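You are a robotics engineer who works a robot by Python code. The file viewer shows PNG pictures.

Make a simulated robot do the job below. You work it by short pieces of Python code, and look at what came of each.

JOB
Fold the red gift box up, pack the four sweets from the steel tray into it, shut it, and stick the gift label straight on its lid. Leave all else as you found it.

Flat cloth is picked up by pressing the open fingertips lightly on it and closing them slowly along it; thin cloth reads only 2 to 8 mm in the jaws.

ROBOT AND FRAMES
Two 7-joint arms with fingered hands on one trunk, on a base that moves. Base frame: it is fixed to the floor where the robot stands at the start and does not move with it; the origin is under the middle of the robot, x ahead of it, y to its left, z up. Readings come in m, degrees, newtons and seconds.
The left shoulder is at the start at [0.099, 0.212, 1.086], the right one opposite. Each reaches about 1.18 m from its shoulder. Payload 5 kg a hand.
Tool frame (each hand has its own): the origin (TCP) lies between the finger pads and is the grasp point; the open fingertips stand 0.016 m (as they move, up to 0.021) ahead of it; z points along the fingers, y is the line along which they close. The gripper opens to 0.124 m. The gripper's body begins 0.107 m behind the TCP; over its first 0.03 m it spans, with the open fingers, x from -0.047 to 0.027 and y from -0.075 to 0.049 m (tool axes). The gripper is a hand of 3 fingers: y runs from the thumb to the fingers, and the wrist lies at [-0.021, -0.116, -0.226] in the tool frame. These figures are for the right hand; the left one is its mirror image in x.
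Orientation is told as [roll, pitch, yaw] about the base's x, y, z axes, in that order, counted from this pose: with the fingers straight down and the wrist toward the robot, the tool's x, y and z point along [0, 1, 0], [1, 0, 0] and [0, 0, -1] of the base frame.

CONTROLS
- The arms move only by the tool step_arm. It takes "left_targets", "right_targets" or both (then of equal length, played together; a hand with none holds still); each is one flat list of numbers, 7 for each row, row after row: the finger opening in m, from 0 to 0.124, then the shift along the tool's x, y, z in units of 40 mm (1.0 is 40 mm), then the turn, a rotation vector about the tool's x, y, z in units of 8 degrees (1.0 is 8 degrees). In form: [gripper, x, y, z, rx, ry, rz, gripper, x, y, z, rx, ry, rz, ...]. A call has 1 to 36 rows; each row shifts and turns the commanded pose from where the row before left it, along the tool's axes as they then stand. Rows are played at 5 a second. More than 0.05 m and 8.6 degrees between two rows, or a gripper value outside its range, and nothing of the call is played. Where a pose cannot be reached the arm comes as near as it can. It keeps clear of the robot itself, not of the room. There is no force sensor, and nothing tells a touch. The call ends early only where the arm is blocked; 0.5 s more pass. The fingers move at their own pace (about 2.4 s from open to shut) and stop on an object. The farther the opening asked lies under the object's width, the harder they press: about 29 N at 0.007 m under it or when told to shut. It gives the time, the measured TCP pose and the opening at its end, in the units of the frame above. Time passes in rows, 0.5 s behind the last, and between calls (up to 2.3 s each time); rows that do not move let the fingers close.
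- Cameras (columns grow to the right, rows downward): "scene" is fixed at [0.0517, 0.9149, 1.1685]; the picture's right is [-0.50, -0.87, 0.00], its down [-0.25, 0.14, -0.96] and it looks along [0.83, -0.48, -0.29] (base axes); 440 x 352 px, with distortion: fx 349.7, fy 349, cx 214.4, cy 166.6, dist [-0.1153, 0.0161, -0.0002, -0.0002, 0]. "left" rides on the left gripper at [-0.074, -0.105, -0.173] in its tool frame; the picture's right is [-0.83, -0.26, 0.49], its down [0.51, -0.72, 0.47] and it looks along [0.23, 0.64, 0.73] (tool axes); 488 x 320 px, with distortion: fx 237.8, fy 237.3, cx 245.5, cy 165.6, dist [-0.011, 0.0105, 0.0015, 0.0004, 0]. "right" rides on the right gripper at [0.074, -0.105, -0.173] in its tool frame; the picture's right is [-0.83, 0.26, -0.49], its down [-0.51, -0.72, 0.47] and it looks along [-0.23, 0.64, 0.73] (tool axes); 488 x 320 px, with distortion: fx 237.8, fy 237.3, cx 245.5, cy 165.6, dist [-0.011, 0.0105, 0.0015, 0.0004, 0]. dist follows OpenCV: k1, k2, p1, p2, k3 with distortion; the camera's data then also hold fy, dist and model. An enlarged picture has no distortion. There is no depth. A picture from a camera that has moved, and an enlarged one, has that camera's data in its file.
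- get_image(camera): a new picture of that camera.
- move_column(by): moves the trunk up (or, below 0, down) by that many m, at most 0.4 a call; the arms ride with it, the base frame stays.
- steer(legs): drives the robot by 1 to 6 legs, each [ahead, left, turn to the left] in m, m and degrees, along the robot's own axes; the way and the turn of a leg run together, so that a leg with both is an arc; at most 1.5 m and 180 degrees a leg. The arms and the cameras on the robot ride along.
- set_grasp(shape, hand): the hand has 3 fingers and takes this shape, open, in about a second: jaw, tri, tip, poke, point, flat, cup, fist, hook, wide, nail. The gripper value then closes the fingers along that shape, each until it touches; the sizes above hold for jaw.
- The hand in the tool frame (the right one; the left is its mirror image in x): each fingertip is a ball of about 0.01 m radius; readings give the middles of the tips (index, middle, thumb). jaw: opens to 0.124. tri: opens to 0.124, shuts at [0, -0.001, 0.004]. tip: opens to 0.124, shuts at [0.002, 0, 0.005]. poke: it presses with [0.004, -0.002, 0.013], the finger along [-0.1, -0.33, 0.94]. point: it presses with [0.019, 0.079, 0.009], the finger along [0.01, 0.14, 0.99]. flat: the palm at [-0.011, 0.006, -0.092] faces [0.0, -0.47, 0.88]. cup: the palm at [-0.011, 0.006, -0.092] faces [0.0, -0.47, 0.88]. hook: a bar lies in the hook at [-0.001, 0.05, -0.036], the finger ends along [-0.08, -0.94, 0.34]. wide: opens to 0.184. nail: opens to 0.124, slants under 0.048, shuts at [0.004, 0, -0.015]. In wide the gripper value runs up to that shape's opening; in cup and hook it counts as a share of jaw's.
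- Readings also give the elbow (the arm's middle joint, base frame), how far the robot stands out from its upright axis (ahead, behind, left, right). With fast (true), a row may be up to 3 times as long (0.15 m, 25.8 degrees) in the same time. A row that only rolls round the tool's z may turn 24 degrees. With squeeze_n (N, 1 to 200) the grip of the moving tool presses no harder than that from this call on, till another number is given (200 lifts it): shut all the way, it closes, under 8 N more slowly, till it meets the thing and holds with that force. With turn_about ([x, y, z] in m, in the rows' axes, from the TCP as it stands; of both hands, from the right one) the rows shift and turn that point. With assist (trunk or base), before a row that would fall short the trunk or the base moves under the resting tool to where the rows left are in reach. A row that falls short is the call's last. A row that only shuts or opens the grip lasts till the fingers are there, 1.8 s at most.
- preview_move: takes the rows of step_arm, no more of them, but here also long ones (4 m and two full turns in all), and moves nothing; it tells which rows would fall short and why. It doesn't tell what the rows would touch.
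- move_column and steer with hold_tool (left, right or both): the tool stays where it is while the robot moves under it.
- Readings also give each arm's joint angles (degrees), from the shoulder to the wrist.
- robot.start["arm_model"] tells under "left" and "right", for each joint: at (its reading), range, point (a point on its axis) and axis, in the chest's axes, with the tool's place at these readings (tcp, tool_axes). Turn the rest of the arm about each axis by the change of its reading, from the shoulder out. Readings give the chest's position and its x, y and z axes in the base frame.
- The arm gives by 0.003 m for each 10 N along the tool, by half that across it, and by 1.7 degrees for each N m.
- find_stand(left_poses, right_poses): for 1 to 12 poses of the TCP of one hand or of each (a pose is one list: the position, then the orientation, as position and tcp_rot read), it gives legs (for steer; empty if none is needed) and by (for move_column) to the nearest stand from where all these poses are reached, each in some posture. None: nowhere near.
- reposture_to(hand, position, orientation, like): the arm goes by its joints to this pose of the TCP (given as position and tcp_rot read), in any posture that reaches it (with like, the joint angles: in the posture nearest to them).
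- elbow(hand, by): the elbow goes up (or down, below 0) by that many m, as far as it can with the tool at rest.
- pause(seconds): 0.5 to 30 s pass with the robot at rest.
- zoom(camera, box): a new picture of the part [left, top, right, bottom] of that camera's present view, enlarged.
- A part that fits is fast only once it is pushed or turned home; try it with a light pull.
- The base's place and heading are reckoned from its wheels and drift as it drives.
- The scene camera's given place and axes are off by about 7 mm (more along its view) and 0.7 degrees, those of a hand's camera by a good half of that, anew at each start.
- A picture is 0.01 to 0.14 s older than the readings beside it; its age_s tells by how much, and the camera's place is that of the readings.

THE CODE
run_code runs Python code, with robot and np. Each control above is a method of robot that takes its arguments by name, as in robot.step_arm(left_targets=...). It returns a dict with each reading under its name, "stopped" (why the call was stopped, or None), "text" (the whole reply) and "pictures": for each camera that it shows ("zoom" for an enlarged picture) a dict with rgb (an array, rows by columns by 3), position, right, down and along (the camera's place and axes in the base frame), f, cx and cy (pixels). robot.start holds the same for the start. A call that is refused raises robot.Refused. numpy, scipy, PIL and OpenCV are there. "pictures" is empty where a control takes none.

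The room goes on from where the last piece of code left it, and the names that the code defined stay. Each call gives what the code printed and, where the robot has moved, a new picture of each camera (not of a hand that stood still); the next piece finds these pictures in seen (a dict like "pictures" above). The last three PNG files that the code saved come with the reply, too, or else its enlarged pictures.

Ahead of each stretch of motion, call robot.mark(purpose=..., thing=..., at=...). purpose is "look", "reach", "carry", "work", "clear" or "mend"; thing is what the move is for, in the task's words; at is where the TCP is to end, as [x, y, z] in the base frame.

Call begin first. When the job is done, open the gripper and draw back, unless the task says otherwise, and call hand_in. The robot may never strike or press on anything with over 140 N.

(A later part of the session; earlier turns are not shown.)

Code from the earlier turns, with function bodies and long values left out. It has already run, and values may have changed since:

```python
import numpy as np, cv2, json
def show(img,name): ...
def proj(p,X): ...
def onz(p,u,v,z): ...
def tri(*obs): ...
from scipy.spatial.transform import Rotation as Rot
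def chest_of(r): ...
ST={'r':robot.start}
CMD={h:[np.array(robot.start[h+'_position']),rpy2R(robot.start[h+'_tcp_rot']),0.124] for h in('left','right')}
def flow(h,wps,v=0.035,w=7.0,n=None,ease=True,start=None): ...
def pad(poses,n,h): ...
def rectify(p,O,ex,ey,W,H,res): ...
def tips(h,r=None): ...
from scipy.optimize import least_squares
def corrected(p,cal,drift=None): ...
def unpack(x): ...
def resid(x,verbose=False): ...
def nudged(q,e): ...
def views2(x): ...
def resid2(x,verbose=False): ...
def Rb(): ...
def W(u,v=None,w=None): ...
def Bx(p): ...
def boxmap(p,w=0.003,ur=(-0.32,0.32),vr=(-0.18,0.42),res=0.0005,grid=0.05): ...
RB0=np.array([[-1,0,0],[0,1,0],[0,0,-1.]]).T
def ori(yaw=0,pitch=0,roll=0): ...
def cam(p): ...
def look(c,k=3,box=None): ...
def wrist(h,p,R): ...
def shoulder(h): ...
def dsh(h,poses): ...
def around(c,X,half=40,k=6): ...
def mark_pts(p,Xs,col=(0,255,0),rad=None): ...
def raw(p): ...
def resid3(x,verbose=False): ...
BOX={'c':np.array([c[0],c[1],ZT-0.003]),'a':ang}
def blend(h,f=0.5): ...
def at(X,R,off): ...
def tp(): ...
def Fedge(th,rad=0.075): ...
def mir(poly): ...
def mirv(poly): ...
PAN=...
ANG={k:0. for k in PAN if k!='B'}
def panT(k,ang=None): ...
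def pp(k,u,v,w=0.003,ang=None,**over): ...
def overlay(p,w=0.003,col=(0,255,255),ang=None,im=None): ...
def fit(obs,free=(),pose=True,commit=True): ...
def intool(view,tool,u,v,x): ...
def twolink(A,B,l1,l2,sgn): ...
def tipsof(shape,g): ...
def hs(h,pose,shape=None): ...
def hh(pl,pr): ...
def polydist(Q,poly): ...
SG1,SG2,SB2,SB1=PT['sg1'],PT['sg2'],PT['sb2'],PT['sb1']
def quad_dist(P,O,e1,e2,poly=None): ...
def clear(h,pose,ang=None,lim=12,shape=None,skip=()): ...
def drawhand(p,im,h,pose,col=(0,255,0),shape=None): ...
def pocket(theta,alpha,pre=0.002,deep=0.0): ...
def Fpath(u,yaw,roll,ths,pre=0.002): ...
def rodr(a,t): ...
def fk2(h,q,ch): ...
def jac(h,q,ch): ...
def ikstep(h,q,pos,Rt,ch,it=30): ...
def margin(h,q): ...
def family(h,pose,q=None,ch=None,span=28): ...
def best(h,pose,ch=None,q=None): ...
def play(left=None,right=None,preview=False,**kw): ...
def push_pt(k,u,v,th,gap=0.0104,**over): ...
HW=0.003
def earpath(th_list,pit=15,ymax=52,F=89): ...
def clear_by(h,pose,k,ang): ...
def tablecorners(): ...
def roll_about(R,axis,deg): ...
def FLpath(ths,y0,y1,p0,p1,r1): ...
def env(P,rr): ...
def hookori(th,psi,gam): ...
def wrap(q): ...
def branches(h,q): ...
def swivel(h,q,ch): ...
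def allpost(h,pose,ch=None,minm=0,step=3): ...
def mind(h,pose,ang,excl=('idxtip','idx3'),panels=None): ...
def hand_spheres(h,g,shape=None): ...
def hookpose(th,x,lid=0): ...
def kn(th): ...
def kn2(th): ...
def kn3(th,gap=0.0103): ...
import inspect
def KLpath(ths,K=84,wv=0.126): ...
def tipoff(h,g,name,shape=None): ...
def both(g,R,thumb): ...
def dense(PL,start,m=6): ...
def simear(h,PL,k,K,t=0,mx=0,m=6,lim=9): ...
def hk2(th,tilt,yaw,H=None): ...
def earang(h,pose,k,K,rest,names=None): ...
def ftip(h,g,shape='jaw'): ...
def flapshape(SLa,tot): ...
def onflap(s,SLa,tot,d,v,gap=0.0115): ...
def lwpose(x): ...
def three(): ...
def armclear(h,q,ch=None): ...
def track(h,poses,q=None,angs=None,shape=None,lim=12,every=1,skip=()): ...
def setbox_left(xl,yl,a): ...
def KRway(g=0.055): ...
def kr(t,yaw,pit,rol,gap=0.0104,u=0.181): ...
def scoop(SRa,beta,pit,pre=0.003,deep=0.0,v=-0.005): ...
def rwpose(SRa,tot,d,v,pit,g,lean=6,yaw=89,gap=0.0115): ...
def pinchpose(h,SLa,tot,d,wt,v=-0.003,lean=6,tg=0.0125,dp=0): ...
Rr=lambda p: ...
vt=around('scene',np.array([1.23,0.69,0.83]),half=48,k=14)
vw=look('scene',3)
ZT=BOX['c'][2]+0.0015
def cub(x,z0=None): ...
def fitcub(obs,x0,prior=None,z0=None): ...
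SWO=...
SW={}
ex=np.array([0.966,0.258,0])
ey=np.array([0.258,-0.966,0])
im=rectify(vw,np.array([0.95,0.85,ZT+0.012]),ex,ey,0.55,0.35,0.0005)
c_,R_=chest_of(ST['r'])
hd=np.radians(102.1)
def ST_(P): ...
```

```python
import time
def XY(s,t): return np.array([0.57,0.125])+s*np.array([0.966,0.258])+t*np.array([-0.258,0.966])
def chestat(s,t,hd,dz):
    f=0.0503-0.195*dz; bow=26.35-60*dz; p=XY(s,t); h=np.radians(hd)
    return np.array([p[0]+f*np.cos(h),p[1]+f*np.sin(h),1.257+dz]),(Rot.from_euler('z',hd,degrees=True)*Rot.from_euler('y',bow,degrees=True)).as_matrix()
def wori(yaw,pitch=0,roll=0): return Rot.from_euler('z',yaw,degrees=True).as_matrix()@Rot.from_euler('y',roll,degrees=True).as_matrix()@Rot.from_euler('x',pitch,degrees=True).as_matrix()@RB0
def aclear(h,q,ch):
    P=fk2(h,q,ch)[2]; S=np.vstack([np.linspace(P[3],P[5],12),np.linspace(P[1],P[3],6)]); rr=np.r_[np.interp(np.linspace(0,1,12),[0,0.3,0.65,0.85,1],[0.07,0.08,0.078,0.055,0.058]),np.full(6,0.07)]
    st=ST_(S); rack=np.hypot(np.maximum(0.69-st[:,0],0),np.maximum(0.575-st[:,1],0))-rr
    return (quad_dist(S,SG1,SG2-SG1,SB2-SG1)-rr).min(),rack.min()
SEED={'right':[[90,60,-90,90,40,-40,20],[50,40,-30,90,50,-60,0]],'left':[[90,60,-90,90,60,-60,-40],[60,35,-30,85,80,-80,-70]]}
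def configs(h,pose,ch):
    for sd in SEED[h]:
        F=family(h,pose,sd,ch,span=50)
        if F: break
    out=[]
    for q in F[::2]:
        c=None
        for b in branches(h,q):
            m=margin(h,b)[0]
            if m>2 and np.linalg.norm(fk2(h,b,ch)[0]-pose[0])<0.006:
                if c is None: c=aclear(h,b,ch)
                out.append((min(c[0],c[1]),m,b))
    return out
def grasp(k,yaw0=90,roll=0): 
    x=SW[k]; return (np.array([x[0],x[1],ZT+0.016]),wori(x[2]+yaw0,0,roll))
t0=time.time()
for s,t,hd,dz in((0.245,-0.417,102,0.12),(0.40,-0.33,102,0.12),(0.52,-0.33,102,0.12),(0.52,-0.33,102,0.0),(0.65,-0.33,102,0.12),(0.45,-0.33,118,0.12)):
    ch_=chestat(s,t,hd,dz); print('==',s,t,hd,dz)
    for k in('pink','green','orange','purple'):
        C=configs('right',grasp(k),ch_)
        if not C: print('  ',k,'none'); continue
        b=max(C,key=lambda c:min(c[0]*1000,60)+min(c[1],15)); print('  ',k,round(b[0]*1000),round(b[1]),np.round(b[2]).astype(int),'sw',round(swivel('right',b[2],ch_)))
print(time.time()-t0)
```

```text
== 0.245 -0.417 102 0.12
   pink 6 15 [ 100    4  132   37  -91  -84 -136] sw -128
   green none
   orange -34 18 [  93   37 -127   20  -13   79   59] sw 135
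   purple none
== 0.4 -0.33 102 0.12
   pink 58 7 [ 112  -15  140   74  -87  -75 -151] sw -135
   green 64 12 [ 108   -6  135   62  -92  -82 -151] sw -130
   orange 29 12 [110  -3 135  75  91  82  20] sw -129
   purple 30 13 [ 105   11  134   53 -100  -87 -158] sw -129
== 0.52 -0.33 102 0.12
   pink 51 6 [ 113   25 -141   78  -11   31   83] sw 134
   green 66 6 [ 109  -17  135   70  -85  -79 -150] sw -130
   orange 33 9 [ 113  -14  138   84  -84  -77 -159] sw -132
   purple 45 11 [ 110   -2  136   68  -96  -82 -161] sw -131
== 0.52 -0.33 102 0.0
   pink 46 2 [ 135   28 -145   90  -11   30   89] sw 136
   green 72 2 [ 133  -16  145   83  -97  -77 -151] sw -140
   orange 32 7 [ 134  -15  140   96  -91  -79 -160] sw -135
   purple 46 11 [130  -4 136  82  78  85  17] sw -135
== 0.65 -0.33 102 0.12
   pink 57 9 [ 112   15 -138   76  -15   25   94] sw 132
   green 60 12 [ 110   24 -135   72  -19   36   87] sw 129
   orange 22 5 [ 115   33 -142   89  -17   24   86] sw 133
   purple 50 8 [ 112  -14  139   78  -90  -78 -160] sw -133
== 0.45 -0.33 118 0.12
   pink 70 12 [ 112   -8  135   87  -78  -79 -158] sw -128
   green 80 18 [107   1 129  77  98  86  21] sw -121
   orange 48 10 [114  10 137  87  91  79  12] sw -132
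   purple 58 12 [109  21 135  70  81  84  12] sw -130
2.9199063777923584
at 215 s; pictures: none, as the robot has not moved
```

```python
for s,t,hd,dz in((0.245,-0.417,102,0.12),(0.30,-0.33,90,0.12),(0.30,-0.33,75,0.12),(0.40,-0.33,75,0.12),(0.40,-0.33,60,0.12),(0.50,-0.33,75,0.12),(0.50,-0.33,90,0.12),(0.40,-0.33,75,0.0),(0.30,-0.33,60,0.0),(0.55,-0.33,102,0.12)):
    ch_=chestat(s,t,hd,dz); print('==',s,t,hd,dz)
    for k in('pink','green','orange','purple'):
        C=configs('left',grasp(k,-90),ch_)
        if not C: print('  ',k,'none'); continue
        C=[c for c in C if abs(swivel('left',c[2],ch_))<122] or C
        b=max(C,key=lambda c:min(c[0]*1000,60)+min(c[1],20)); ok=[round(swivel('left',c[2],ch_)) for c in C if c[0]>0.025]
        print('  ',k,round(b[0]*1000),round(b[1]),np.round(b[2]).astype(int),'sw',round(swivel('left',b[2],ch_)),'ok sw',(min(ok),max(ok)) if ok else None)
```

```text
== 0.245 -0.417 102 0.12
   pink none
   green none
   orange none
   purple none
== 0.3 -0.33 90 0.12
   pink 167 34 [ 81  11 -79  60  86 -50 -40] sw 72 ok sw (-20, 121)
   green 101 17 [ 88  -6 -93  35 106 -43 -47] sw 85 ok sw (2, 120)
   orange 42 11 [  90  -12 -103   34  115  -41  -49] sw 93 ok sw (32, 119)
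   purple none
== 0.3 -0.33 75 0.12
   pink 167 55 [ 80  32 -80  74  86 -44 -30] sw 80 ok sw (-26, 118)
   green 101 41 [ 82  18 -77  56  84 -45 -31] sw 74 ok sw (-27, 116)
   orange 61 34 [ 81  11 -78  55  83 -47 -32] sw 72 ok sw (10, 122)
   purple none
== 0.4 -0.33 75 0.12
   pink 167 61 [ 78  43 -81  83  88 -42 -32] sw 85 ok sw (-34, 119)
   green 101 53 [ 80  30 -79  71  84 -44 -28] sw 79 ok sw (-28, 118)
   orange 69 47 [ 80  24 -80  72  81 -45 -26] sw 76 ok sw (18, 117)
   purple 37 26 [ 101    6 -121   53  121  -24  -26] sw 116 ok sw (100, 116)
== 0.4 -0.33 60 0.12
   pink 167 51 [ 75  62 -81  93  90 -34 -28] sw 95 ok sw (-119, 121)
   green 101 62 [ 77  51 -80  82  84 -37 -20] sw 89 ok sw (-119, 121)
   orange 82 60 [ 78  44 -80  84  80 -39 -17] sw 85 ok sw (14, 121)
   purple 62 21 [ 105   26 -126   68  108  -17   -8] sw 122 ok sw (71, 122)
== 0.5 -0.33 75 0.12
   pink 167 54 [ 77  54 -82  90  93 -40 -38] sw 90 ok sw (-40, 119)
   green 101 63 [ 79  42 -80  81  87 -42 -29] sw 84 ok sw (-8, 119)
   orange 71 59 [ 79  36 -81  85  82 -43 -25] sw 81 ok sw (28, 119)
   purple 56 22 [ 105   18 -125   71  110  -18  -16] sw 119 ok sw (85, 119)
== 0.5 -0.33 90 0.12
   pink 167 57 [ 80  34 -81  80  92 -48 -43] sw 81 ok sw (-30, 117)
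   green 101 45 [ 80  22 -80  70  87 -48 -37] sw 76 ok sw (-13, 122)
   orange 62 40 [ 90  17 -99  73  97 -38 -34] sw 91 ok sw (34, 121)
   purple 34 20 [ 103   -2 -127   57  133  -22  -37] sw 121 ok sw (107, 121)
== 0.4 -0.33 75 0.0
   pink 167 48 [ 91  49 -77  96  86 -51 -23] sw 82 ok sw (-22, 121)
   green 101 59 [ 93  36 -76  84  81 -52 -17] sw 78 ok sw (-24, 116)
   orange 82 52 [ 92  29 -76  86  78 -54 -16] sw 75 ok sw (9, 116)
   purple 48 27 [ 119   12 -120   70  109  -27   -8] sw 117 ok sw (52, 117)
== 0.3 -0.33 60 0.0
   pink 167 48 [ 90  58 -76  96  84 -46 -15] sw 86 ok sw (-42, 121)
   green 101 60 [ 92  45 -75  84  80 -49 -11] sw 81 ok sw (-28, 117)
   orange 87 61 [ 93  38 -76  83  78 -51 -10] sw 79 ok sw (5, 117)
   purple 51 25 [ 119   21 -122   65  110  -27   -5] sw 118 ok sw (46, 118)
== 0.55 -0.33 102 0.12
   pink 167 47 [ 80  24 -82  74  94 -53 -51] sw 77 ok sw (-18, 116)
   green 101 34 [ 80  11 -80  64  89 -52 -45] sw 72 ok sw (-8, 121)
   orange 56 20 [ 105    1 -127   69  140  -26  -59] sw 120 ok sw (50, 120)
   purple 21 12 [ 102  -11 -127   54  137  -26  -46] sw 120 ok sw None
at 215 s; pictures: none, as the robot has not moved
```

```python
Bnow=dict(c=BOX['c'].copy(),a=BOX['a'])
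def setbox(s,t,a): BOX['c']=np.r_[XY(s,t),Bnow['c'][2]]; BOX['a']=a
def armS(h,q,ch):
    P=fk2(h,q,ch)[2]; S=np.vstack([np.linspace(P[3],P[5],12),np.linspace(P[1],P[3],6)]); rr=np.r_[np.interp(np.linspace(0,1,12),[0,0.3,0.65,0.85,1],[0.07,0.08,0.078,0.055,0.058]),np.full(6,0.07)]
    return S,rr
def lidclear(h,q,ch,ang=None):
    S,rr=armS(h,q,ch); Pb=Bx(S); m=1; a=dict(ANG); a.update(ang or {})
    for k in('Lid','T','DL','DR'):
        T=panT(k,a); Q=(Pb-T[:3,3])@T[:3,:3]; m=min(m,(polydist(Q,PAN[k][3])-rr).min())
    return m
setbox(0.18,0.33,15); ANG.update(K=90,Lid=-2)
for s,t,hd in((0.35,-0.32,70),(0.42,-0.32,70),(0.42,-0.32,80),(0.50,-0.32,80),(0.50,-0.32,90),(0.58,-0.32,90)):
    ch_=chestat(s,t,hd,0); print('==',s,t,hd)
    for k in('pink','orange','purple','place'):
        po=grasp(k,-90) if k!='place' else (W(-0.03,0,0.02),roll_about(ori(-90,0,0),[1,0,0],0))
        C=configs('left',po,ch_); C=[c for c in C if 15<swivel('left',c[2],ch_)<122]
        C.sort(key=lambda c:swivel('left',c[2],ch_)); o=[]
        for sw in(30,60,80,100):
            if not C: break
            c=min(C,key=lambda c:abs(swivel('left',c[2],ch_)-sw)); o.append('sw%d: %d/%d m%d q6 %d'%(swivel('left',c[2],ch_),c[0]*1000,lidclear('left',c[2],ch_)*1000,c[1],c[2][5]))
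        print('  ',k,o, 'q4',round(C[0][2][3]) if C else None)
BOX.update(c=Bnow['c'].copy(),a=Bnow['a'])
```

```text
== 0.35 -0.32 70
   pink ['sw34: 166/17 m30 q6 -84', 'sw61: 166/-13 m47 q6 -65', 'sw82: 166/-16 m47 q6 -49', 'sw102: 166/-12 m40 q6 -34'] q4 96
   orange ['sw29: 64/119 m19 q6 81', 'sw57: 80/47 m8 q6 64', 'sw83: 86/26 m54 q6 -47', 'sw100: 87/49 m42 q6 -35'] q4 84
   purple ['sw31: 18/159 m27 q6 -71', 'sw61: 34/89 m37 q6 -57', 'sw81: 41/91 m40 q6 -47', 'sw99: 46/112 m39 q6 -36'] q4 67
   place ['sw31: 535/13 m6 q6 -108', 'sw62: 535/13 m29 q6 -82', 'sw80: 535/13 m29 q6 -66', 'sw99: 535/13 m13 q6 50'] q4 115
== 0.42 -0.32 70
   pink ['sw32: 166/30 m26 q6 -88', 'sw59: 166/-4 m17 q6 68', 'sw80: 166/-2 m42 q6 -52', 'sw102: 166/-3 m39 q6 -34'] q4 102
   orange ['sw25: 59/141 m22 q6 86', 'sw62: 82/41 m50 q6 -63', 'sw78: 86/30 m3 q6 51', 'sw101: 87/50 m40 q6 -34'] q4 93
   purple ['sw26: 19/179 m13 q6 78', 'sw55: 38/87 m43 q6 -63', 'sw83: 49/71 m49 q6 -46', 'sw100: 56/102 m42 q6 -35'] q4 79
   place ['sw35: 484/13 m5 q6 -109', 'sw55: 484/13 m23 q6 91', 'sw83: 484/13 m17 q6 -68', 'sw97: 484/13 m14 q6 56'] q4 111
== 0.42 -0.32 80
   pink ['sw30: 166/35 m26 q6 -88', 'sw57: 166/0 m19 q6 69', 'sw80: 166/3 m48 q6 -51', 'sw101: 166/2 m40 q6 -35'] q4 96
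   orange ['sw26: 55/143 m23 q6 84', 'sw64: 78/54 m46 q6 -60', 'sw82: 82/48 m48 q6 -48', 'sw99: 83/62 m6 q6 36'] q4 86
   purple ['sw29: 10/182 m14 q6 74', 'sw59: 28/105 m3 q6 59', 'sw79: 35/98 m35 q6 -48', 'sw98: 42/119 m34 q6 -37'] q4 70
   place ['sw36: 520/13 m9 q6 -105', 'sw57: 520/13 m26 q6 88', 'sw77: 520/13 m35 q6 71', 'sw100: 520/13 m16 q6 -53'] q4 109
== 0.5 -0.32 80
   pink ['sw28: 166/50 m22 q6 92', 'sw56: 166/13 m23 q6 72', 'sw78: 166/9 m20 q6 55', 'sw102: 166/17 m39 q6 -36'] q4 101
   orange ['sw32: 58/139 m30 q6 -84', 'sw60: 74/68 m49 q6 -65', 'sw76: 80/52 m8 q6 53', 'sw100: 83/67 m41 q6 -35'] q4 95
   purple ['sw34: 20/173 m32 q6 -76', 'sw63: 35/90 m42 q6 -59', 'sw81: 42/87 m45 q6 -48', 'sw99: 49/111 m42 q6 -35'] q4 82
   place ['sw37: 466/13 m6 q6 -108', 'sw58: 466/13 m22 q6 92', 'sw77: 466/13 m38 q6 76', 'sw101: 466/13 m25 q6 -58'] q4 103
== 0.5 -0.32 90
   pink ['sw27: 166/55 m23 q6 91', 'sw63: 166/14 m48 q6 -66', 'sw79: 166/15 m23 q6 54', 'sw101: 166/25 m41 q6 -38'] q4 94
   orange ['sw34: 54/143 m32 q6 -81', 'sw63: 69/80 m42 q6 -63', 'sw81: 75/73 m45 q6 -50', 'sw98: 77/84 m13 q6 37'] q4 88
   purple ['sw27: 0/209 m18 q6 77', 'sw58: 21/127 m6 q6 61', 'sw78: 28/112 m2 q6 49', 'sw97: 35/132 m31 q6 -37'] q4 74
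   place ['sw32: 495/13 m4 q6 -110', 'sw63: 502/13 m28 q6 -86', 'sw83: 502/13 m43 q6 -70', 'sw100: 502/13 m42 q6 -58'] q4 101
== 0.58 -0.32 90
   pink ['sw34: 166/58 m24 q6 -90', 'sw60: 166/28 m43 q6 -71', 'sw82: 166/28 m45 q6 -54', 'sw101: 166/42 m39 q6 -39'] q4 98
   orange ['sw30: 46/169 m27 q6 -87', 'sw58: 63/101 m18 q6 68', 'sw83: 72/83 m48 q6 -49', 'sw99: 75/95 m15 q6 37'] q4 96
   purple ['sw32: 7/206 m28 q6 -79', 'sw61: 24/121 m39 q6 -61', 'sw80: 31/107 m41 q6 -49', 'sw98: 39/129 m40 q6 -36'] q4 85
   place ['sw34: 445/13 m2 q6 -112', 'sw55: 455/13 m18 q6 96', 'sw76: 455/13 m33 q6 81', 'sw96: 455/13 m47 q6 67'] q4 94
at 215 s; pictures: none, as the robot has not moved
```

```python
setbox(0.175,0.41,15.5)
for s,t,hd in((0.36,-0.32,70),(0.42,-0.32,70),(0.42,-0.32,78),(0.36,-0.31,62)):
    ch_=chestat(s,t,hd,0); print('==',s,t,hd)
    for k in('pink','orange','purple','place'):
        po=grasp(k,-90) if k!='place' else (W(-0.03,0,0.02),roll_about(ori(-90,0,0),[1,0,0],0))
        C=configs('left',po,ch_); C=[c for c in C if 15<swivel('left',c[2],ch_)<122 and c[2][5]<0]
        C.sort(key=lambda c:swivel('left',c[2],ch_)); o=[]
        for sw in(45,60,80,100):
            if not C: break
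            c=min(C,key=lambda c:abs(swivel('left',c[2],ch_)-sw)); o.append('sw%d: %d/%d m%d q6 %d'%(swivel('left',c[2],ch_),c[0]*1000,lidclear('left',c[2],ch_)*1000,c[1],c[2][5]))
        print('  ',k,o, 'q4',round(C[0][2][3]) if C else None)
BOX.update(c=Bnow['c'].copy(),a=Bnow['a'])
REL={h:(Bx(CMD[h][0]),Rb().T@CMD[h][1]) for h in('left','right')}; print(REL['left'][0],REL['right'][0], swivel('left',np.array(ST['r']['left_joint angles']),chest_of(ST['r'])))
def carry(B_to,n,relL,relR,pit_fix=True):
    c0,a0=Bnow['c'].copy(),Bnow['a']; sp=np.ones(n); sp[0]=sp[-1]=0.4; sp[1]=sp[-2]=0.8; ss=np.cumsum(sp)/sp.sum(); L=[];R=[]
    for x in ss:
        BOX.update(c=c0+x*(B_to[0]-c0),a=a0+x*(B_to[1]-a0)); y=min(1,x*4)
        L.append((W(relL[0]+y*np.array([0,0,0.005])),Rb()@relL[1],0.0))
        R.append((W(relR[0]+y*np.array([-0.002,0,0.0])),roll_about(ori(90,8*(1-y),0),[1,0,0],6),0.0))
    BOX.update(c=c0,a=a0); return L,R
PL_,PR_=carry((np.r_[XY(0.175,0.41),Bnow['c'][2]],15.5),11,REL['left'],REL['right'])
track('left',PL_,every=5,skip=tuple(PAN)); track('right',PR_,every=2,skip=tuple(PAN)); play(PL_,PR_,preview=True)
```

```text
== 0.36 -0.32 70
   pink ['sw44: 166/82 m37 q6 -77', 'sw62: 166/64 m46 q6 -65', 'sw76: 166/59 m46 q6 -54', 'sw102: 166/61 m40 q6 -34'] q4 97
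   orange ['sw49: 77/146 m44 q6 -70', 'sw58: 81/127 m49 q6 -64', 'sw75: 85/108 m54 q6 -52', 'sw100: 87/115 m41 q6 -35'] q4 86
   purple ['sw42: 27/205 m32 q6 -67', 'sw62: 35/163 m38 q6 -57', 'sw81: 42/156 m41 q6 -47', 'sw100: 48/172 m40 q6 -36'] q4 69
   place ['sw40: 528/13 m15 q6 -99', 'sw61: 528/13 m31 q6 -83', 'sw80: 528/13 m41 q6 -68', 'sw98: 528/13 m23 q6 -54'] q4 102
== 0.42 -0.32 70
   pink ['sw42: 166/93 m33 q6 -81', 'sw59: 166/73 m42 q6 -68', 'sw80: 166/66 m42 q6 -52', 'sw102: 166/69 m39 q6 -34'] q4 102
   orange ['sw44: 73/162 m39 q6 -75', 'sw62: 82/122 m50 q6 -63', 'sw78: 86/106 m50 q6 -51', 'sw101: 87/114 m40 q6 -34'] q4 93
   purple ['sw46: 34/190 m40 q6 -68', 'sw55: 38/165 m43 q6 -63', 'sw83: 49/142 m49 q6 -46', 'sw100: 56/160 m42 q6 -35'] q4 79
   place ['sw44: 484/13 m15 q6 -99', 'sw64: 484/13 m31 q6 -83', 'sw82: 484/13 m45 q6 -69', 'sw101: 484/13 m25 q6 -56'] q4 99
== 0.42 -0.32 78
   pink ['sw41: 166/95 m34 q6 -80', 'sw59: 166/77 m46 q6 -68', 'sw81: 166/70 m47 q6 -51', 'sw101: 166/76 m40 q6 -35'] q4 97
   orange ['sw47: 71/163 m42 q6 -72', 'sw56: 76/144 m46 q6 -66', 'sw83: 83/122 m51 q6 -48', 'sw99: 84/128 m42 q6 -36'] q4 87
   purple ['sw40: 23/220 m29 q6 -69', 'sw60: 31/176 m35 q6 -59', 'sw80: 38/163 m38 q6 -48', 'sw99: 45/179 m37 q6 -36'] q4 72
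   place ['sw42: 513/13 m14 q6 -100', 'sw63: 513/13 m31 q6 -83', 'sw83: 513/13 m46 q6 -68', 'sw98: 513/13 m44 q6 -57'] q4 97
== 0.36 -0.31 62
   pink ['sw46: 166/75 m37 q6 -77', 'sw63: 166/57 m40 q6 -64', 'sw77: 166/53 m40 q6 -53', 'sw98: 166/49 m40 q6 -37'] q4 103
   orange ['sw46: 81/136 m42 q6 -72', 'sw64: 87/98 m51 q6 -61', 'sw79: 89/84 m51 q6 -50', 'sw101: 89/96 m40 q6 -33'] q4 93
   purple ['sw48: 41/166 m44 q6 -66', 'sw57: 46/143 m47 q6 -61', 'sw75: 53/121 m52 q6 -51', 'sw101: 62/148 m41 q6 -34'] q4 77
   place ['sw42: 493/13 m15 q6 -99', 'sw63: 493/13 m31 q6 -83', 'sw81: 493/13 m18 q6 -68', 'sw103: 493/13 m31 q6 -51'] q4 105
[-0.1211 -0.006   0.0167] [ 0.1268 -0.0053  0.027 ] 46.34555808233897
0 [-0.123 -0.004  0.018] 0.0  [ 69  34 -31  81  84 -97 -87] 17 arm {} {'table': (2, 'idxtip')}
5 [-0.142  0.025  0.022] 0.0  [ 69  33 -29  79  80 -92 -78] 23 arm {} {'table': (6, 'idxtip')}
10 [-0.154  0.052  0.022] 0.0  [ 70  32 -29  78  76 -86 -70] 28 arm {} {'table': (6, 'idxtip')}
0 [0.124 0.002 0.027] 0.0  [ 58  31 -39 112  56 -71 -21] 31 arm {'table': 55} {}
2 [0.113 0.034 0.027] 0.0  [ 65  28 -42 105  59 -76 -26] 39 arm {'table': 52} {'table': (12, 'idxtip')}
4 [0.102 0.069 0.027] 0.0  [ 69  26 -43  97  64 -77 -35] 38 arm {'table': 54} {'table': (12, 'idxtip')}
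6 [0.089 0.105 0.027] 0.0  [ 73  24 -43  88  69 -78 -45] 37 arm {'sign': 52} {'table': (12, 'idxtip')}
8 [0.075 0.14  0.027] 0.0  [ 77  21 -44  79  73 -79 -55] 35 arm {'sign': 50} {'table': (12, 'idxtip')}
10 [0.066 0.161 0.027] 0.0  [ 79  19 -44  72  75 -81 -61] 34 arm {'sign': 54} {'table': (12, 'idxtip')}
11 rows; every row is in reach
left fingertips at the last pose, as now bent (base frame): [[0.527, 0.523, 0.835], [0.521, 0.545, 0.838], [0.502, 0.526, 0.838]]
right fingertips at the last pose, as now bent (base frame): [[0.746, 0.583, 0.84], [0.739, 0.606, 0.843], [0.766, 0.596, 0.844]]
at 215 s; pictures: scene
```

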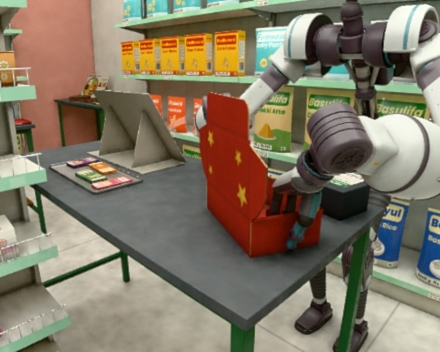

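```python
robot.mark(purpose='carry',thing='red gift box',at=list(map(float,PR_[-1][0])))
r=play(PL_,PR_); setbox(0.175,0.41,15.5); tp()
cl,cr=tuple(CMD['left']),tuple(CMD['right'])
robot.mark(purpose='clear',thing='side walls of the red gift box',at=list(map(float,cr[0])))
gs=(0.012,0.022,0.032,0.036)
r=play([(cl[0]+[0,0,0.001*i],cl[1],g) for i,g in enumerate(gs)],[(cr[0]+[0,0,0.001*i],cr[1],g) for i,g in enumerate(gs)]); tp()
vs=around('scene',W(0.0,0.04,0.10),half=120,k=5); show(overlay(vs),'a.png')
vl=look('left',3); show(overlay(vl),'b.png')
vr=look('right',3); show(overlay(vr),'c.png')
```

```text
t=217.5 stopped: None
  left [0.5183 0.5276 0.8405] rot [7.8, 0.5, 14.1] w 0.002 err mm [ 0.2 -0.5 -0.3] deg 0.2 elbow [0.3969, 0.0628, 0.9672] q [69.6, 32.0, -28.4, 78.2, 75.8, -86.4, -69.5]
  right [0.7569 0.5952 0.8465] rot [-5.7, 0.2, -164.6] w 0.0118 err mm [2.  0.7 0.3] deg 0.4 elbow [1.1549, 0.2978, 0.9874] q [79.0, 18.9, -43.7, 72.3, 74.8, -81.0, -61.3]
  left tool [[-0.0104, 0.0074, 0.0051], [0.0165, 0.0072, 0.0034], [-0.0014, -0.0164, 0.003]] box [[-0.114, -0.0163, 0.0148], [-0.1135, 0.0101, 0.0202], [-0.1376, -0.0071, 0.0184]]
  right tool [[0.0092, 0.0128, 0.0035], [-0.0158, 0.0138, 0.0029], [0.0004, -0.0111, 0.0]] box [[0.1141, -0.0139, 0.0229], [0.1131, 0.0109, 0.026], [0.138, -0.0055, 0.0274]]
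t=220.0 stopped: None
  left [0.5191 0.5258 0.843 ] rot [7.8, 0.5, 14.1] w 0.0369 err mm [ 1.  -2.3 -0.8] deg 0.2 elbow [0.3908, 0.0588, 0.9689] q [69.7, 32.1, -28.4, 78.4, 75.8, -86.5, -69.4]
  right [0.7576 0.5941 0.8477] rot [-5.9, 0.3, -164.7] w 0.036 err mm [ 2.7 -0.4 -1.5] deg 0.4 elbow [1.1584, 0.2966, 0.9938] q [79.0, 19.1, -43.7, 72.9, 74.6, -81.0, -60.9]
  left tool [[-0.0087, 0.0267, 0.0051], [0.0159, 0.0264, 0.0049], [-0.0006, -0.0287, 0.0039]] box [[-0.0944, -0.017, 0.0174], [-0.094, 0.0073, 0.0209], [-0.1495, -0.0078, 0.0202]]
  right tool [[0.0094, 0.0262, 0.0053], [-0.0153, 0.0277, 0.0053], [0.0, -0.0285, 0.0033]] box [[0.1011, -0.0151, 0.0222], [0.0996, 0.0095, 0.0247], [0.1558, -0.0061, 0.0254]]
at 220 s; pictures: scene, right, left, a.png, b.png, c.png
```

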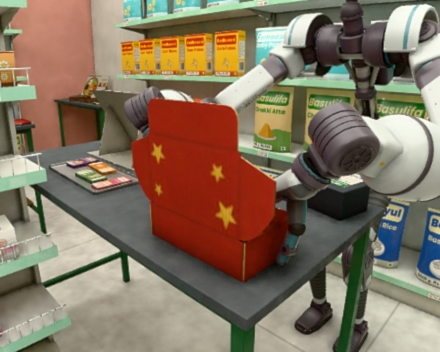

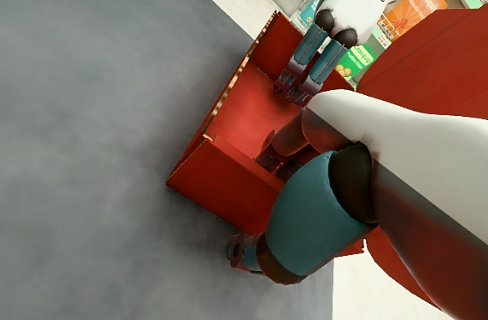

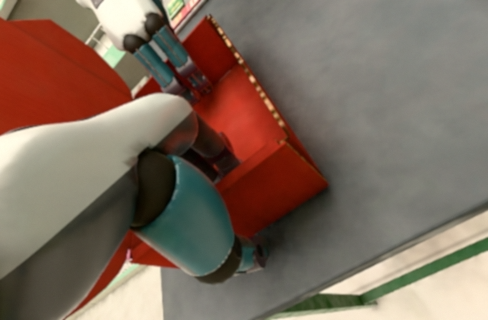

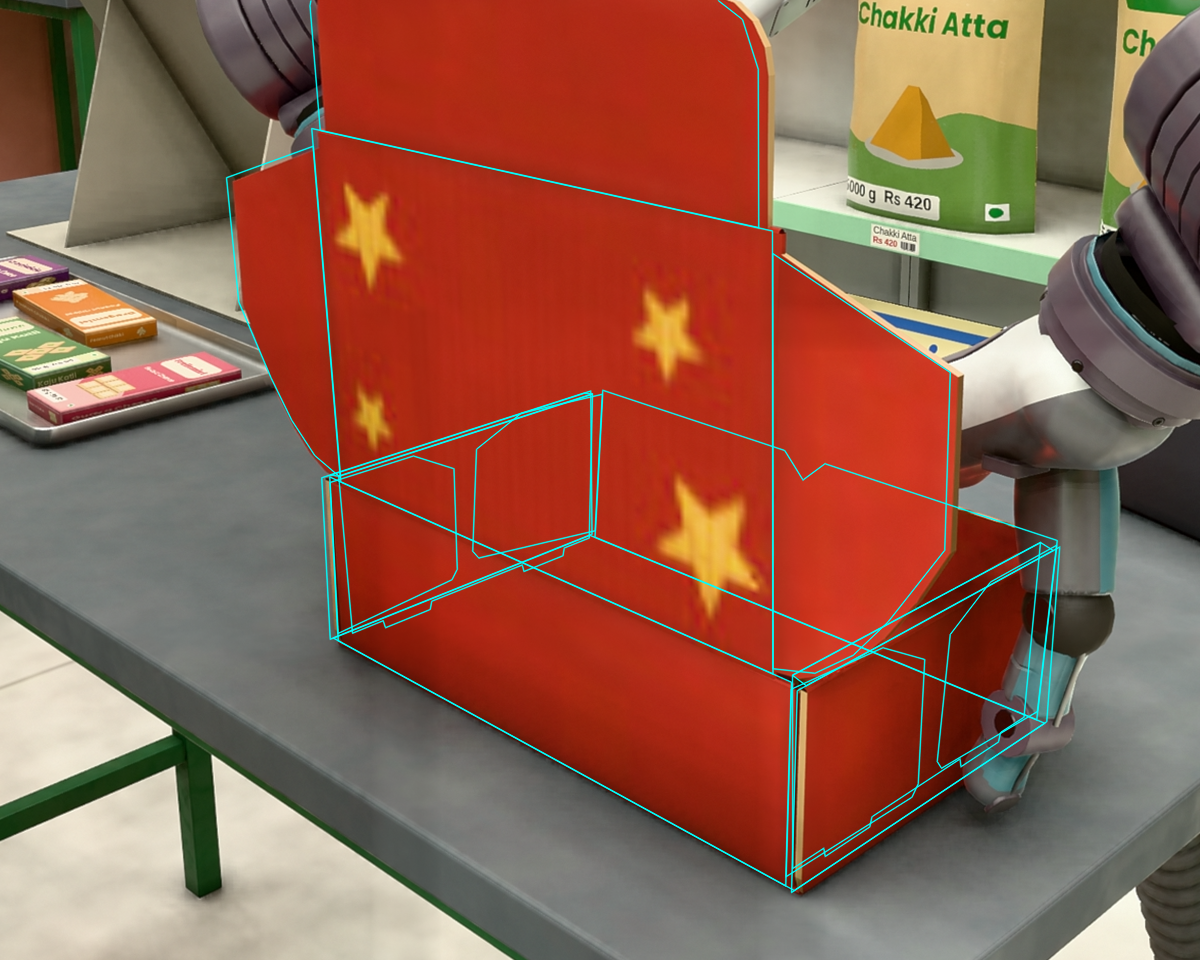

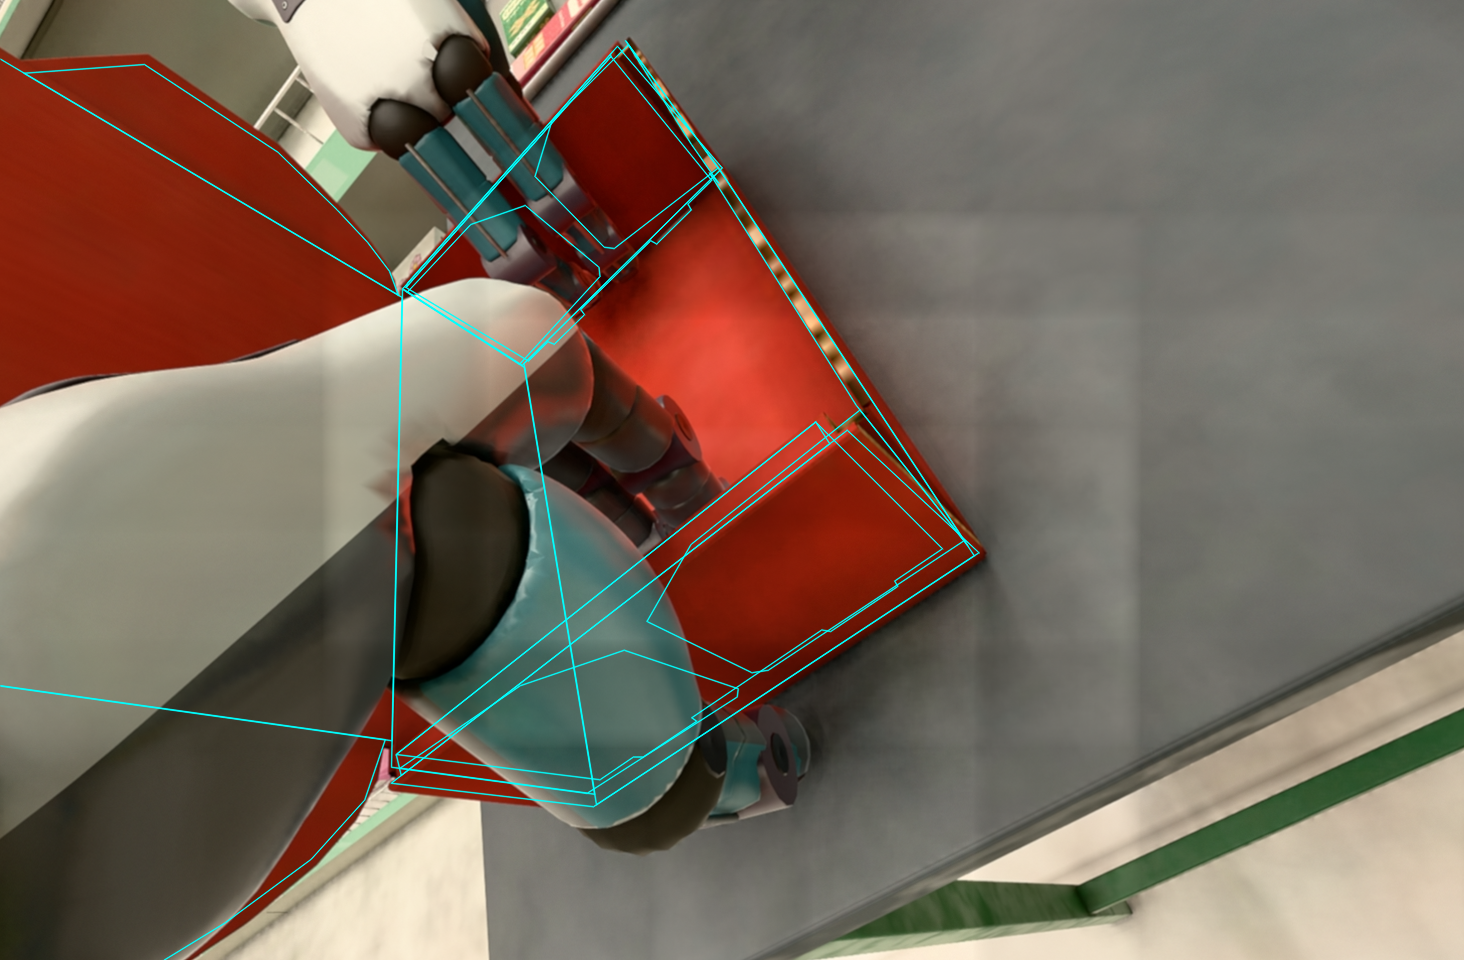

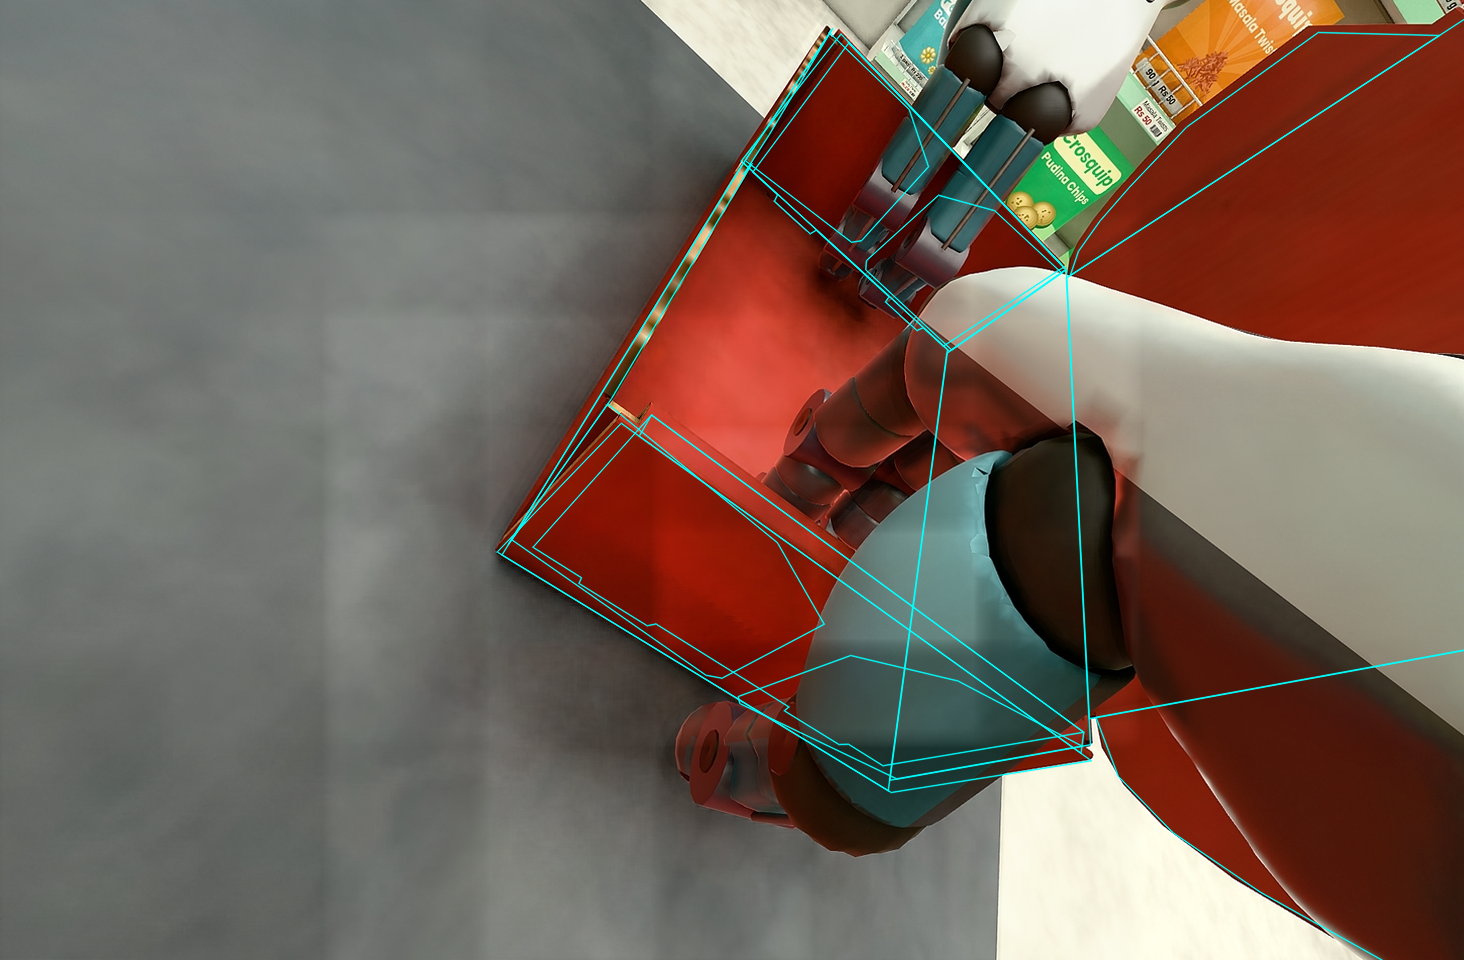

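```python
def bright(v,g=0.5): return np.clip((v['rgb']/255.)**g*255,0,255).astype(np.uint8)
vz=around('right',W(-0.12,-0.02,0.01),half=45,k=12); show(bright(vz),'a.png')
vz2=around('left',W(0.12,-0.02,0.01),half=45,k=12); show(bright(vz2),'b.png')
```

```text
at 220 s; pictures: a.png, b.png
```

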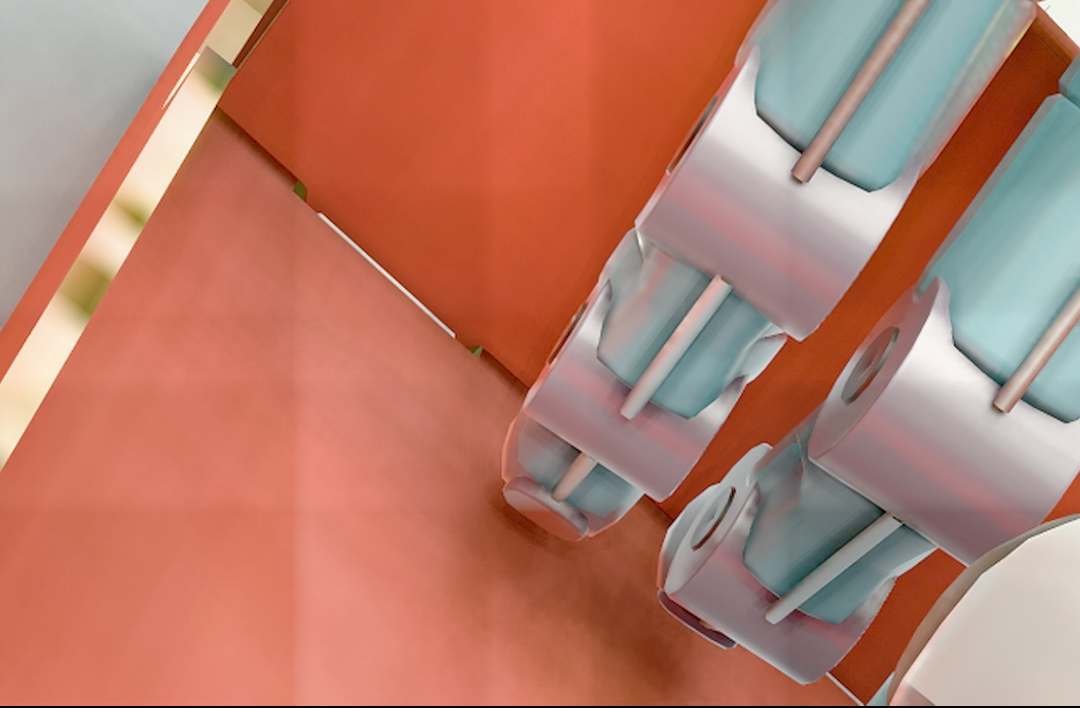

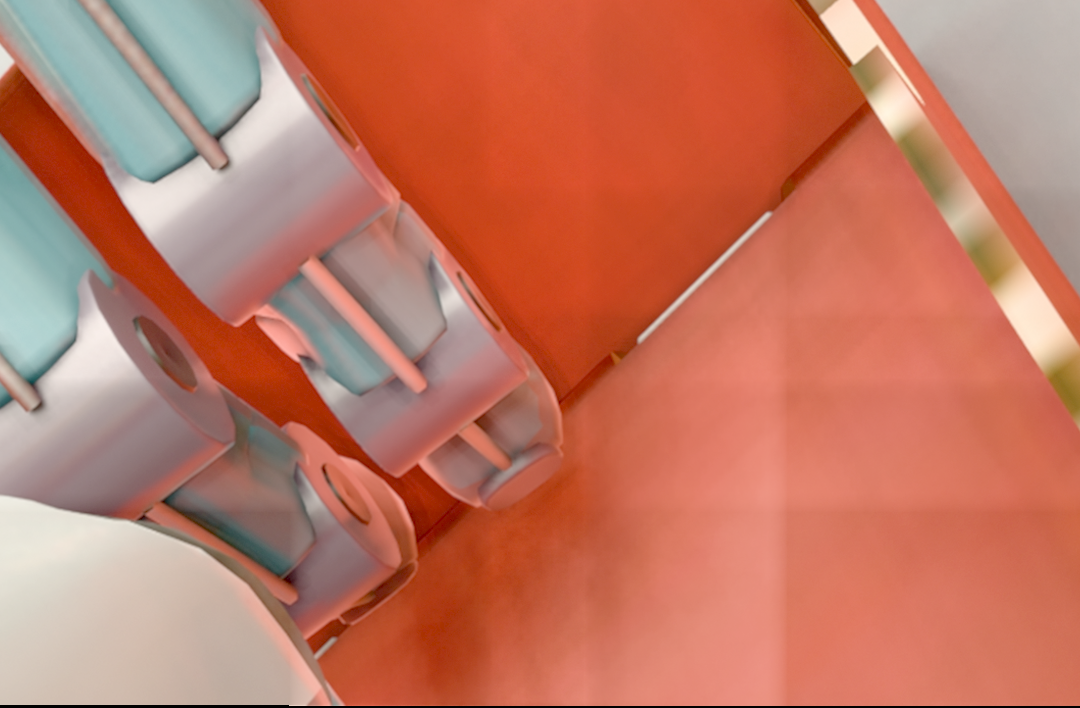

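```python
fit([(vs,('Lid',-0.1175,0.301,0.003),785,231),(vs,('DL',-0.1825,0.2715,0.003),964,375),(vs,('DR',0.1825,0.2715,0.0),229,179),(vs,('SL',-0.129,0.078,0.003),796,885),(vs,('SR',0.129,0.078,0.003),335,637),
(vr,('F',-0.1253,-0.1514,0.003),829,29),(vr,('F',0.1253,-0.1514,0.003),612,400),(vr,('DL',-0.1825,0.2715,0.003),1310,26),(vr,('SR',0.129,-0.078,0.0),499,556),
(vl,('F',0.1253,-0.1514,0.003),627,40),(vl,('DR',0.1825,0.2715,0.003),149,55),(vl,('SL',-0.129,-0.078,0.0),985,553)],free=['K','Lid','F'],pose=True)
ANG.update(SL=90,PL=80,IL=100,SR=90,PR=78,IR=102,KR=90,KL=90,FR=90,FL=90)
def P3(s,t,w): return np.r_[XY(s,t),BOX['c'][2]+w]
cl,cr=tuple(CMD['left']),tuple(CMD['right'])
PL_=flow('left',[(cl[0]+[0,0,0.05],cl[1],0.045),(cl[0]+[0,0,0.095]-Rb()@[0,0.01,0],roll_about(ori(-84,0,0),[1,0,0],6),0.055),(P3(-0.01,0.27,0.135),ori(-60,3,0),0.08)],v=0.04)
PR_=flow('right',[(cr[0]+[0,0,0.05],cr[1],0.04),(cr[0]+[0,0,0.095]-Rb()@[0,0.012,0],roll_about(ori(87,3,0),[1,0,0],6),0.045),(P3(0.31,0.22,0.15),ori(75,22,0),0.055),(P3(0.33,-0.005,0.14),ori(62,38,0),0.06)],v=0.045)
print(len(PL_),len(PR_))
ql=track('left',PL_,every=2); qr=track('right',PR_,every=2); print(dsh('right',PR_[-1:]))
print(min(hh(a,b)[0] for a,b in zip(pad(PL_,len(PR_),'left'),PR_)))
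# swing of the base
x0,y0,h0=ST['r']['robot x, y, heading']; tgt=XY(0.42,-0.325); dth=np.radians(70-h0)
d=Rot.from_euler('z',-h0,degrees=True).as_matrix()[:2,:2]@(tgt-[x0,y0])
Vm=lambda t: np.array([[np.sin(t),-(1-np.cos(t))],[1-np.cos(t),np.sin(t)]])/t
leg=np.linalg.solve(Vm(dth),d); print('leg',leg,np.degrees(dth))
ch0=chest_of(ST['r'])
for x in(0.2,0.4,0.6,0.8,1.0):
    p=np.array([x0,y0])+Rot.from_euler('z',h0,degrees=True).as_matrix()[:2,:2]@(Vm(dth*x)@leg*x); Rz=Rot.from_euler('z',dth*x).as_matrix()
    mv=lambda P: Rz@(P-[x0,y0,0])+[p[0],p[1],0]; chx=(mv(ch0[0]),Rz@ch0[1]); o=[]
    for h,q,po in(('left',ql,PL_[-1]),('right',qr,PR_[-1])):
        p_=(mv(po[0]),Rz@po[1],po[2]); o+=[np.round(ST_(p_[0]),2),clear(h,p_,lim=40),np.round(np.array(aclear(h,q,chx))*1000),round(lidclear(h,q,chx)*1000),np.round(ST_(fk2(h,q,chx)[2][3]),2)]
    print(x,np.round(ST_(p),3),*o)
play(PL_,PR_,preview=True)
```

```text
box [0.6335 0.5647 0.8191] 15.76 moved(box frame) mm [-0.2 -1.5  0. ] {'K': np.float64(96.9), 'Lid': np.float64(-11.7), 'F': np.float64(85.3)}
 res [1.8 4.5 1.4 4.3 1.7 2.2 2.3 1.1 4.2 2.9 2.  1.1] nudge mm [array([-0.2,  0.4,  0.1]), array([ 1.7, -1.1,  1.1]), array([-1. , -0.6, -0. ])]
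8 14
0 [-0.121 -0.004  0.042] 0.039  [ 71  32 -28  79  76 -87 -68] 27 arm {} {'KL': (12, 'thtip'), 'SL': (8, 'thtip')}
2 [-0.12  -0.01   0.113] 0.053  [ 73  34 -26  84  77 -90 -57] 24 arm {} {}
4 [-0.135 -0.045  0.13 ] 0.065  [ 68  37 -23  93  75 -88 -43] 26 arm {} {}
6 [-0.174 -0.114  0.135] 0.077  [ 58  44 -15 106  76 -85 -29] 29 arm {} {}
7 [-0.187 -0.136  0.135] 0.08  [ 54  47 -13 110  76 -84 -26] 30 arm {} {}
0 [ 0.125 -0.004  0.049] 0.038  [ 80  19 -43  74  75 -82 -60] 32 arm {'sign': 54} {'SR': (11, 'thtip')}
2 [ 0.125 -0.016  0.125] 0.045  [ 82  21 -40  80  78 -84 -53] 30 arm {'sign': 50} {}
4 [ 0.127 -0.076  0.142] 0.049  [ 74  26 -35  93  81 -81 -44] 34 arm {'sign': 46} {}
6 [ 0.131 -0.166  0.15 ] 0.054  [ 62  32 -28 109  83 -75 -35] 34 arm {} {}
8 [ 0.136 -0.243  0.15 ] 0.056  [ 50  37 -22 123  82 -67 -29] 21 arm {} {}
10 [ 0.141 -0.32   0.148] 0.058  [ 36  41 -15 135  80 -59 -27] 9 arm {} {}
12 [ 0.148 -0.396  0.142] 0.06  [ 17  43  -7 145  78 -49 -29] 0 arm {} {}
13 [ 0.149 -0.416  0.14 ] 0.06  [ 12  43  -4 147  78 -46 -31] -2 arm {} {}
[0.335]
99
leg [ 0.1456 -0.1373] -32.099999999999994
0.2 [ 0.276 -0.391] [0.1  0.32] {} [653. 714.] 179 [-0.23 -0.05] [0.41 0.01] {} [216. 622.] 588 [ 0.81 -0.46]
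0.4 [ 0.309 -0.368] [0.21 0.36] {} [552. 592.] 109 [-0.16  0.03] [0.48 0.01] {} [222. 634.] 630 [ 0.83 -0.5 ]
0.6 [ 0.344 -0.35 ] [0.33 0.38] {} [452. 470.] 75 [-0.07  0.1 ] [0.56 0.01] {} [242. 658.] 680 [ 0.85 -0.54]
0.8 [ 0.381 -0.335] [0.45 0.39] {} [354. 349.] 64 [0.02 0.16] [ 0.64 -0.  ] {'sign': (105, 'midtip')} [267. 688.] 737 [ 0.86 -0.58]
1.0 [ 0.42  -0.325] [0.57 0.39] {} [262. 236.] 83 [0.11 0.2 ] [ 0.71 -0.02] {'sign': (111, 'midtip')} [298. 725.] 797 [ 0.87 -0.62]
14 rows; right hand would fall short: row 13, 14 (row 13: joint 4 at its end (1 is at the shoulder); short by 0.007 m and 1.0 degrees; the last pose is in reach with the trunk moved by 0.05 m; with assist the robot looks for a place from which the rows are in reach)
left fingertips at the last pose, as now bent (base frame): [[0.515, 0.397, 0.951], [0.498, 0.414, 0.951], [0.471, 0.363, 0.949]]
right fingertips at the last pose, as now bent (base frame): [[0.865, 0.201, 0.971], [0.87, 0.225, 0.971], [0.912, 0.2, 0.938]]
at 220 s; pictures: scene
```

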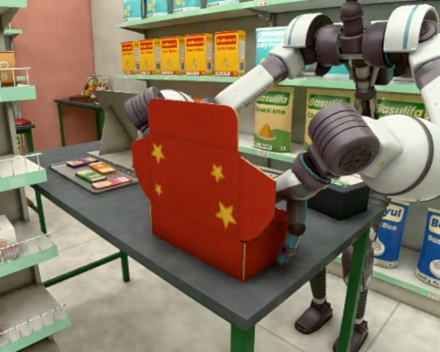

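```python
for k,v in PAN.items(): print(k,v[0],v[1],v[2],np.round(np.array(v[3]),4).tolist())
print(HW, SW, ZT, SEED)
ANG['K']=91.5; ANG['Lid']=-2.5
vs=look('scene',3); show(vs['rgb'],'a.png')
vl=look('left',2); show(vl['rgb'],'b.png')
vr=look('right',2); show(vr['rgb'],'c.png')
```

```text
B None None None [[-0.129, -0.0765], [0.129, -0.0765], [0.129, 0.0765], [-0.129, 0.0765]]
F B (0, -0.0765) (-1, 0, 0) [[-0.1253, -0.0765], [-0.1253, -0.1514], [-0.0112, -0.1514], [0.0, -0.141], [0.0112, -0.1514], [0.1253, -0.1514], [0.1253, -0.0765]]
K B (0, 0.0765) (1, 0, 0) [[-0.1253, 0.0765], [-0.1253, 0.152], [0.1253, 0.152], [0.1253, 0.0765]]
FR F (0.1253, 0) (0, -1, 0) [[0.1253, -0.08], [0.194, -0.08], [0.1975, -0.084], [0.1975, -0.1335], [0.173, -0.147], [0.1253, -0.1495]]
FL F (-0.1253, 0) (0, 1, 0) [[-0.1253, -0.08], [-0.194, -0.08], [-0.1975, -0.084], [-0.1975, -0.1335], [-0.173, -0.147], [-0.1253, -0.1495]]
KR K (0.1253, 0) (0, -1, 0) [[0.1253, 0.08], [0.194, 0.08], [0.1975, 0.084], [0.1975, 0.1335], [0.173, 0.147], [0.1253, 0.1495]]
KL K (-0.1253, 0) (0, 1, 0) [[-0.1253, 0.08], [-0.194, 0.08], [-0.1975, 0.084], [-0.1975, 0.1335], [-0.173, 0.147], [-0.1253, 0.1495]]
Lid K (0, 0.152) (1, 0, 0) [[-0.1175, 0.152], [-0.1175, 0.301], [0.1175, 0.301], [0.1175, 0.152]]
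DR Lid (0.1175, 0) (0, -1, 0) [[0.1175, 0.154], [0.135, 0.159], [0.15, 0.171], [0.163, 0.187], [0.1825, 0.217], [0.1825, 0.2715], [0.1175, 0.294]]
DL Lid (-0.1175, 0) (0, 1, 0) [[-0.1175, 0.154], [-0.135, 0.159], [-0.15, 0.171], [-0.163, 0.187], [-0.1825, 0.217], [-0.1825, 0.2715], [-0.1175, 0.294]]
T Lid (0, 0.301) (1, 0, 0) [[-0.112, 0.301], [-0.112, 0.349], [-0.106, 0.363], [-0.092, 0.37], [0.092, 0.37], [0.106, 0.363], [0.112, 0.349], [0.112, 0.301]]
SR B (0.129, 0) (0, -1, 0) [[0.129, -0.078], [0.2035, -0.078], [0.2035, 0.078], [0.129, 0.078]]
PR SR (0.2035, 0) (0, -1, 0) [[0.2035, -0.0735], [0.2095, -0.0735], [0.2095, 0.0735], [0.2035, 0.0735]]
IR PR (0.2095, 0) (0, -1, 0) [[0.2095, -0.0735], [0.2828, -0.0705], [0.2828, -0.054], [0.2865, -0.053], [0.2865, -0.028], [0.2828, -0.027], [0.2828, 0.027], [0.2865, 0.028], [0.2865, 0.053], [0.2828, 0.054], [0.2828, 0.0705], [0.2095, 0.0735]]
SL B (-0.129, 0) (0, 1, 0) [[-0.129, -0.078], [-0.2035, -0.078], [-0.2035, 0.078], [-0.129, 0.078]]
PL SL (-0.2035, 0) (0, 1, 0) [[-0.2035, -0.0735], [-0.2095, -0.0735], [-0.2095, 0.0735], [-0.2035, 0.0735]]
IL PL (-0.2095, 0) (0, 1, 0) [[-0.2095, -0.0735], [-0.2828, -0.0705], [-0.2828, -0.054], [-0.2865, -0.053], [-0.2865, -0.028], [-0.2828, -0.027], [-0.2828, 0.027], [-0.2865, 0.028], [-0.2865, 0.053], [-0.2828, 0.054], [-0.2828, 0.0705], [-0.2095, 0.0735]]
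0.003 {'purple': array([ 1.3829,  0.7018, 17.6406,  0.0563,  0.1052,  0.0131]), 'orange': array([1.2796, 0.6549, 8.4792, 0.1311, 0.0505, 0.0106]), 'green': array([ 1.1947,  0.7105, 15.3688,  0.1231,  0.0522,  0.0139]), 'pink': array([ 1.0957,  0.6656, 11.7348,  0.0475,  0.1152,  0.0118])} 0.8206245118531957 {'right': [[90, 60, -90, 90, 40, -40, 20], [50, 40, -30, 90, 50, -60, 0]], 'left': [[90, 60, -90, 90, 60, -60, -40], [60, 35, -30, 85, 80, -80, -70]]}
at 220 s; pictures: a.png, b.png, c.png
```

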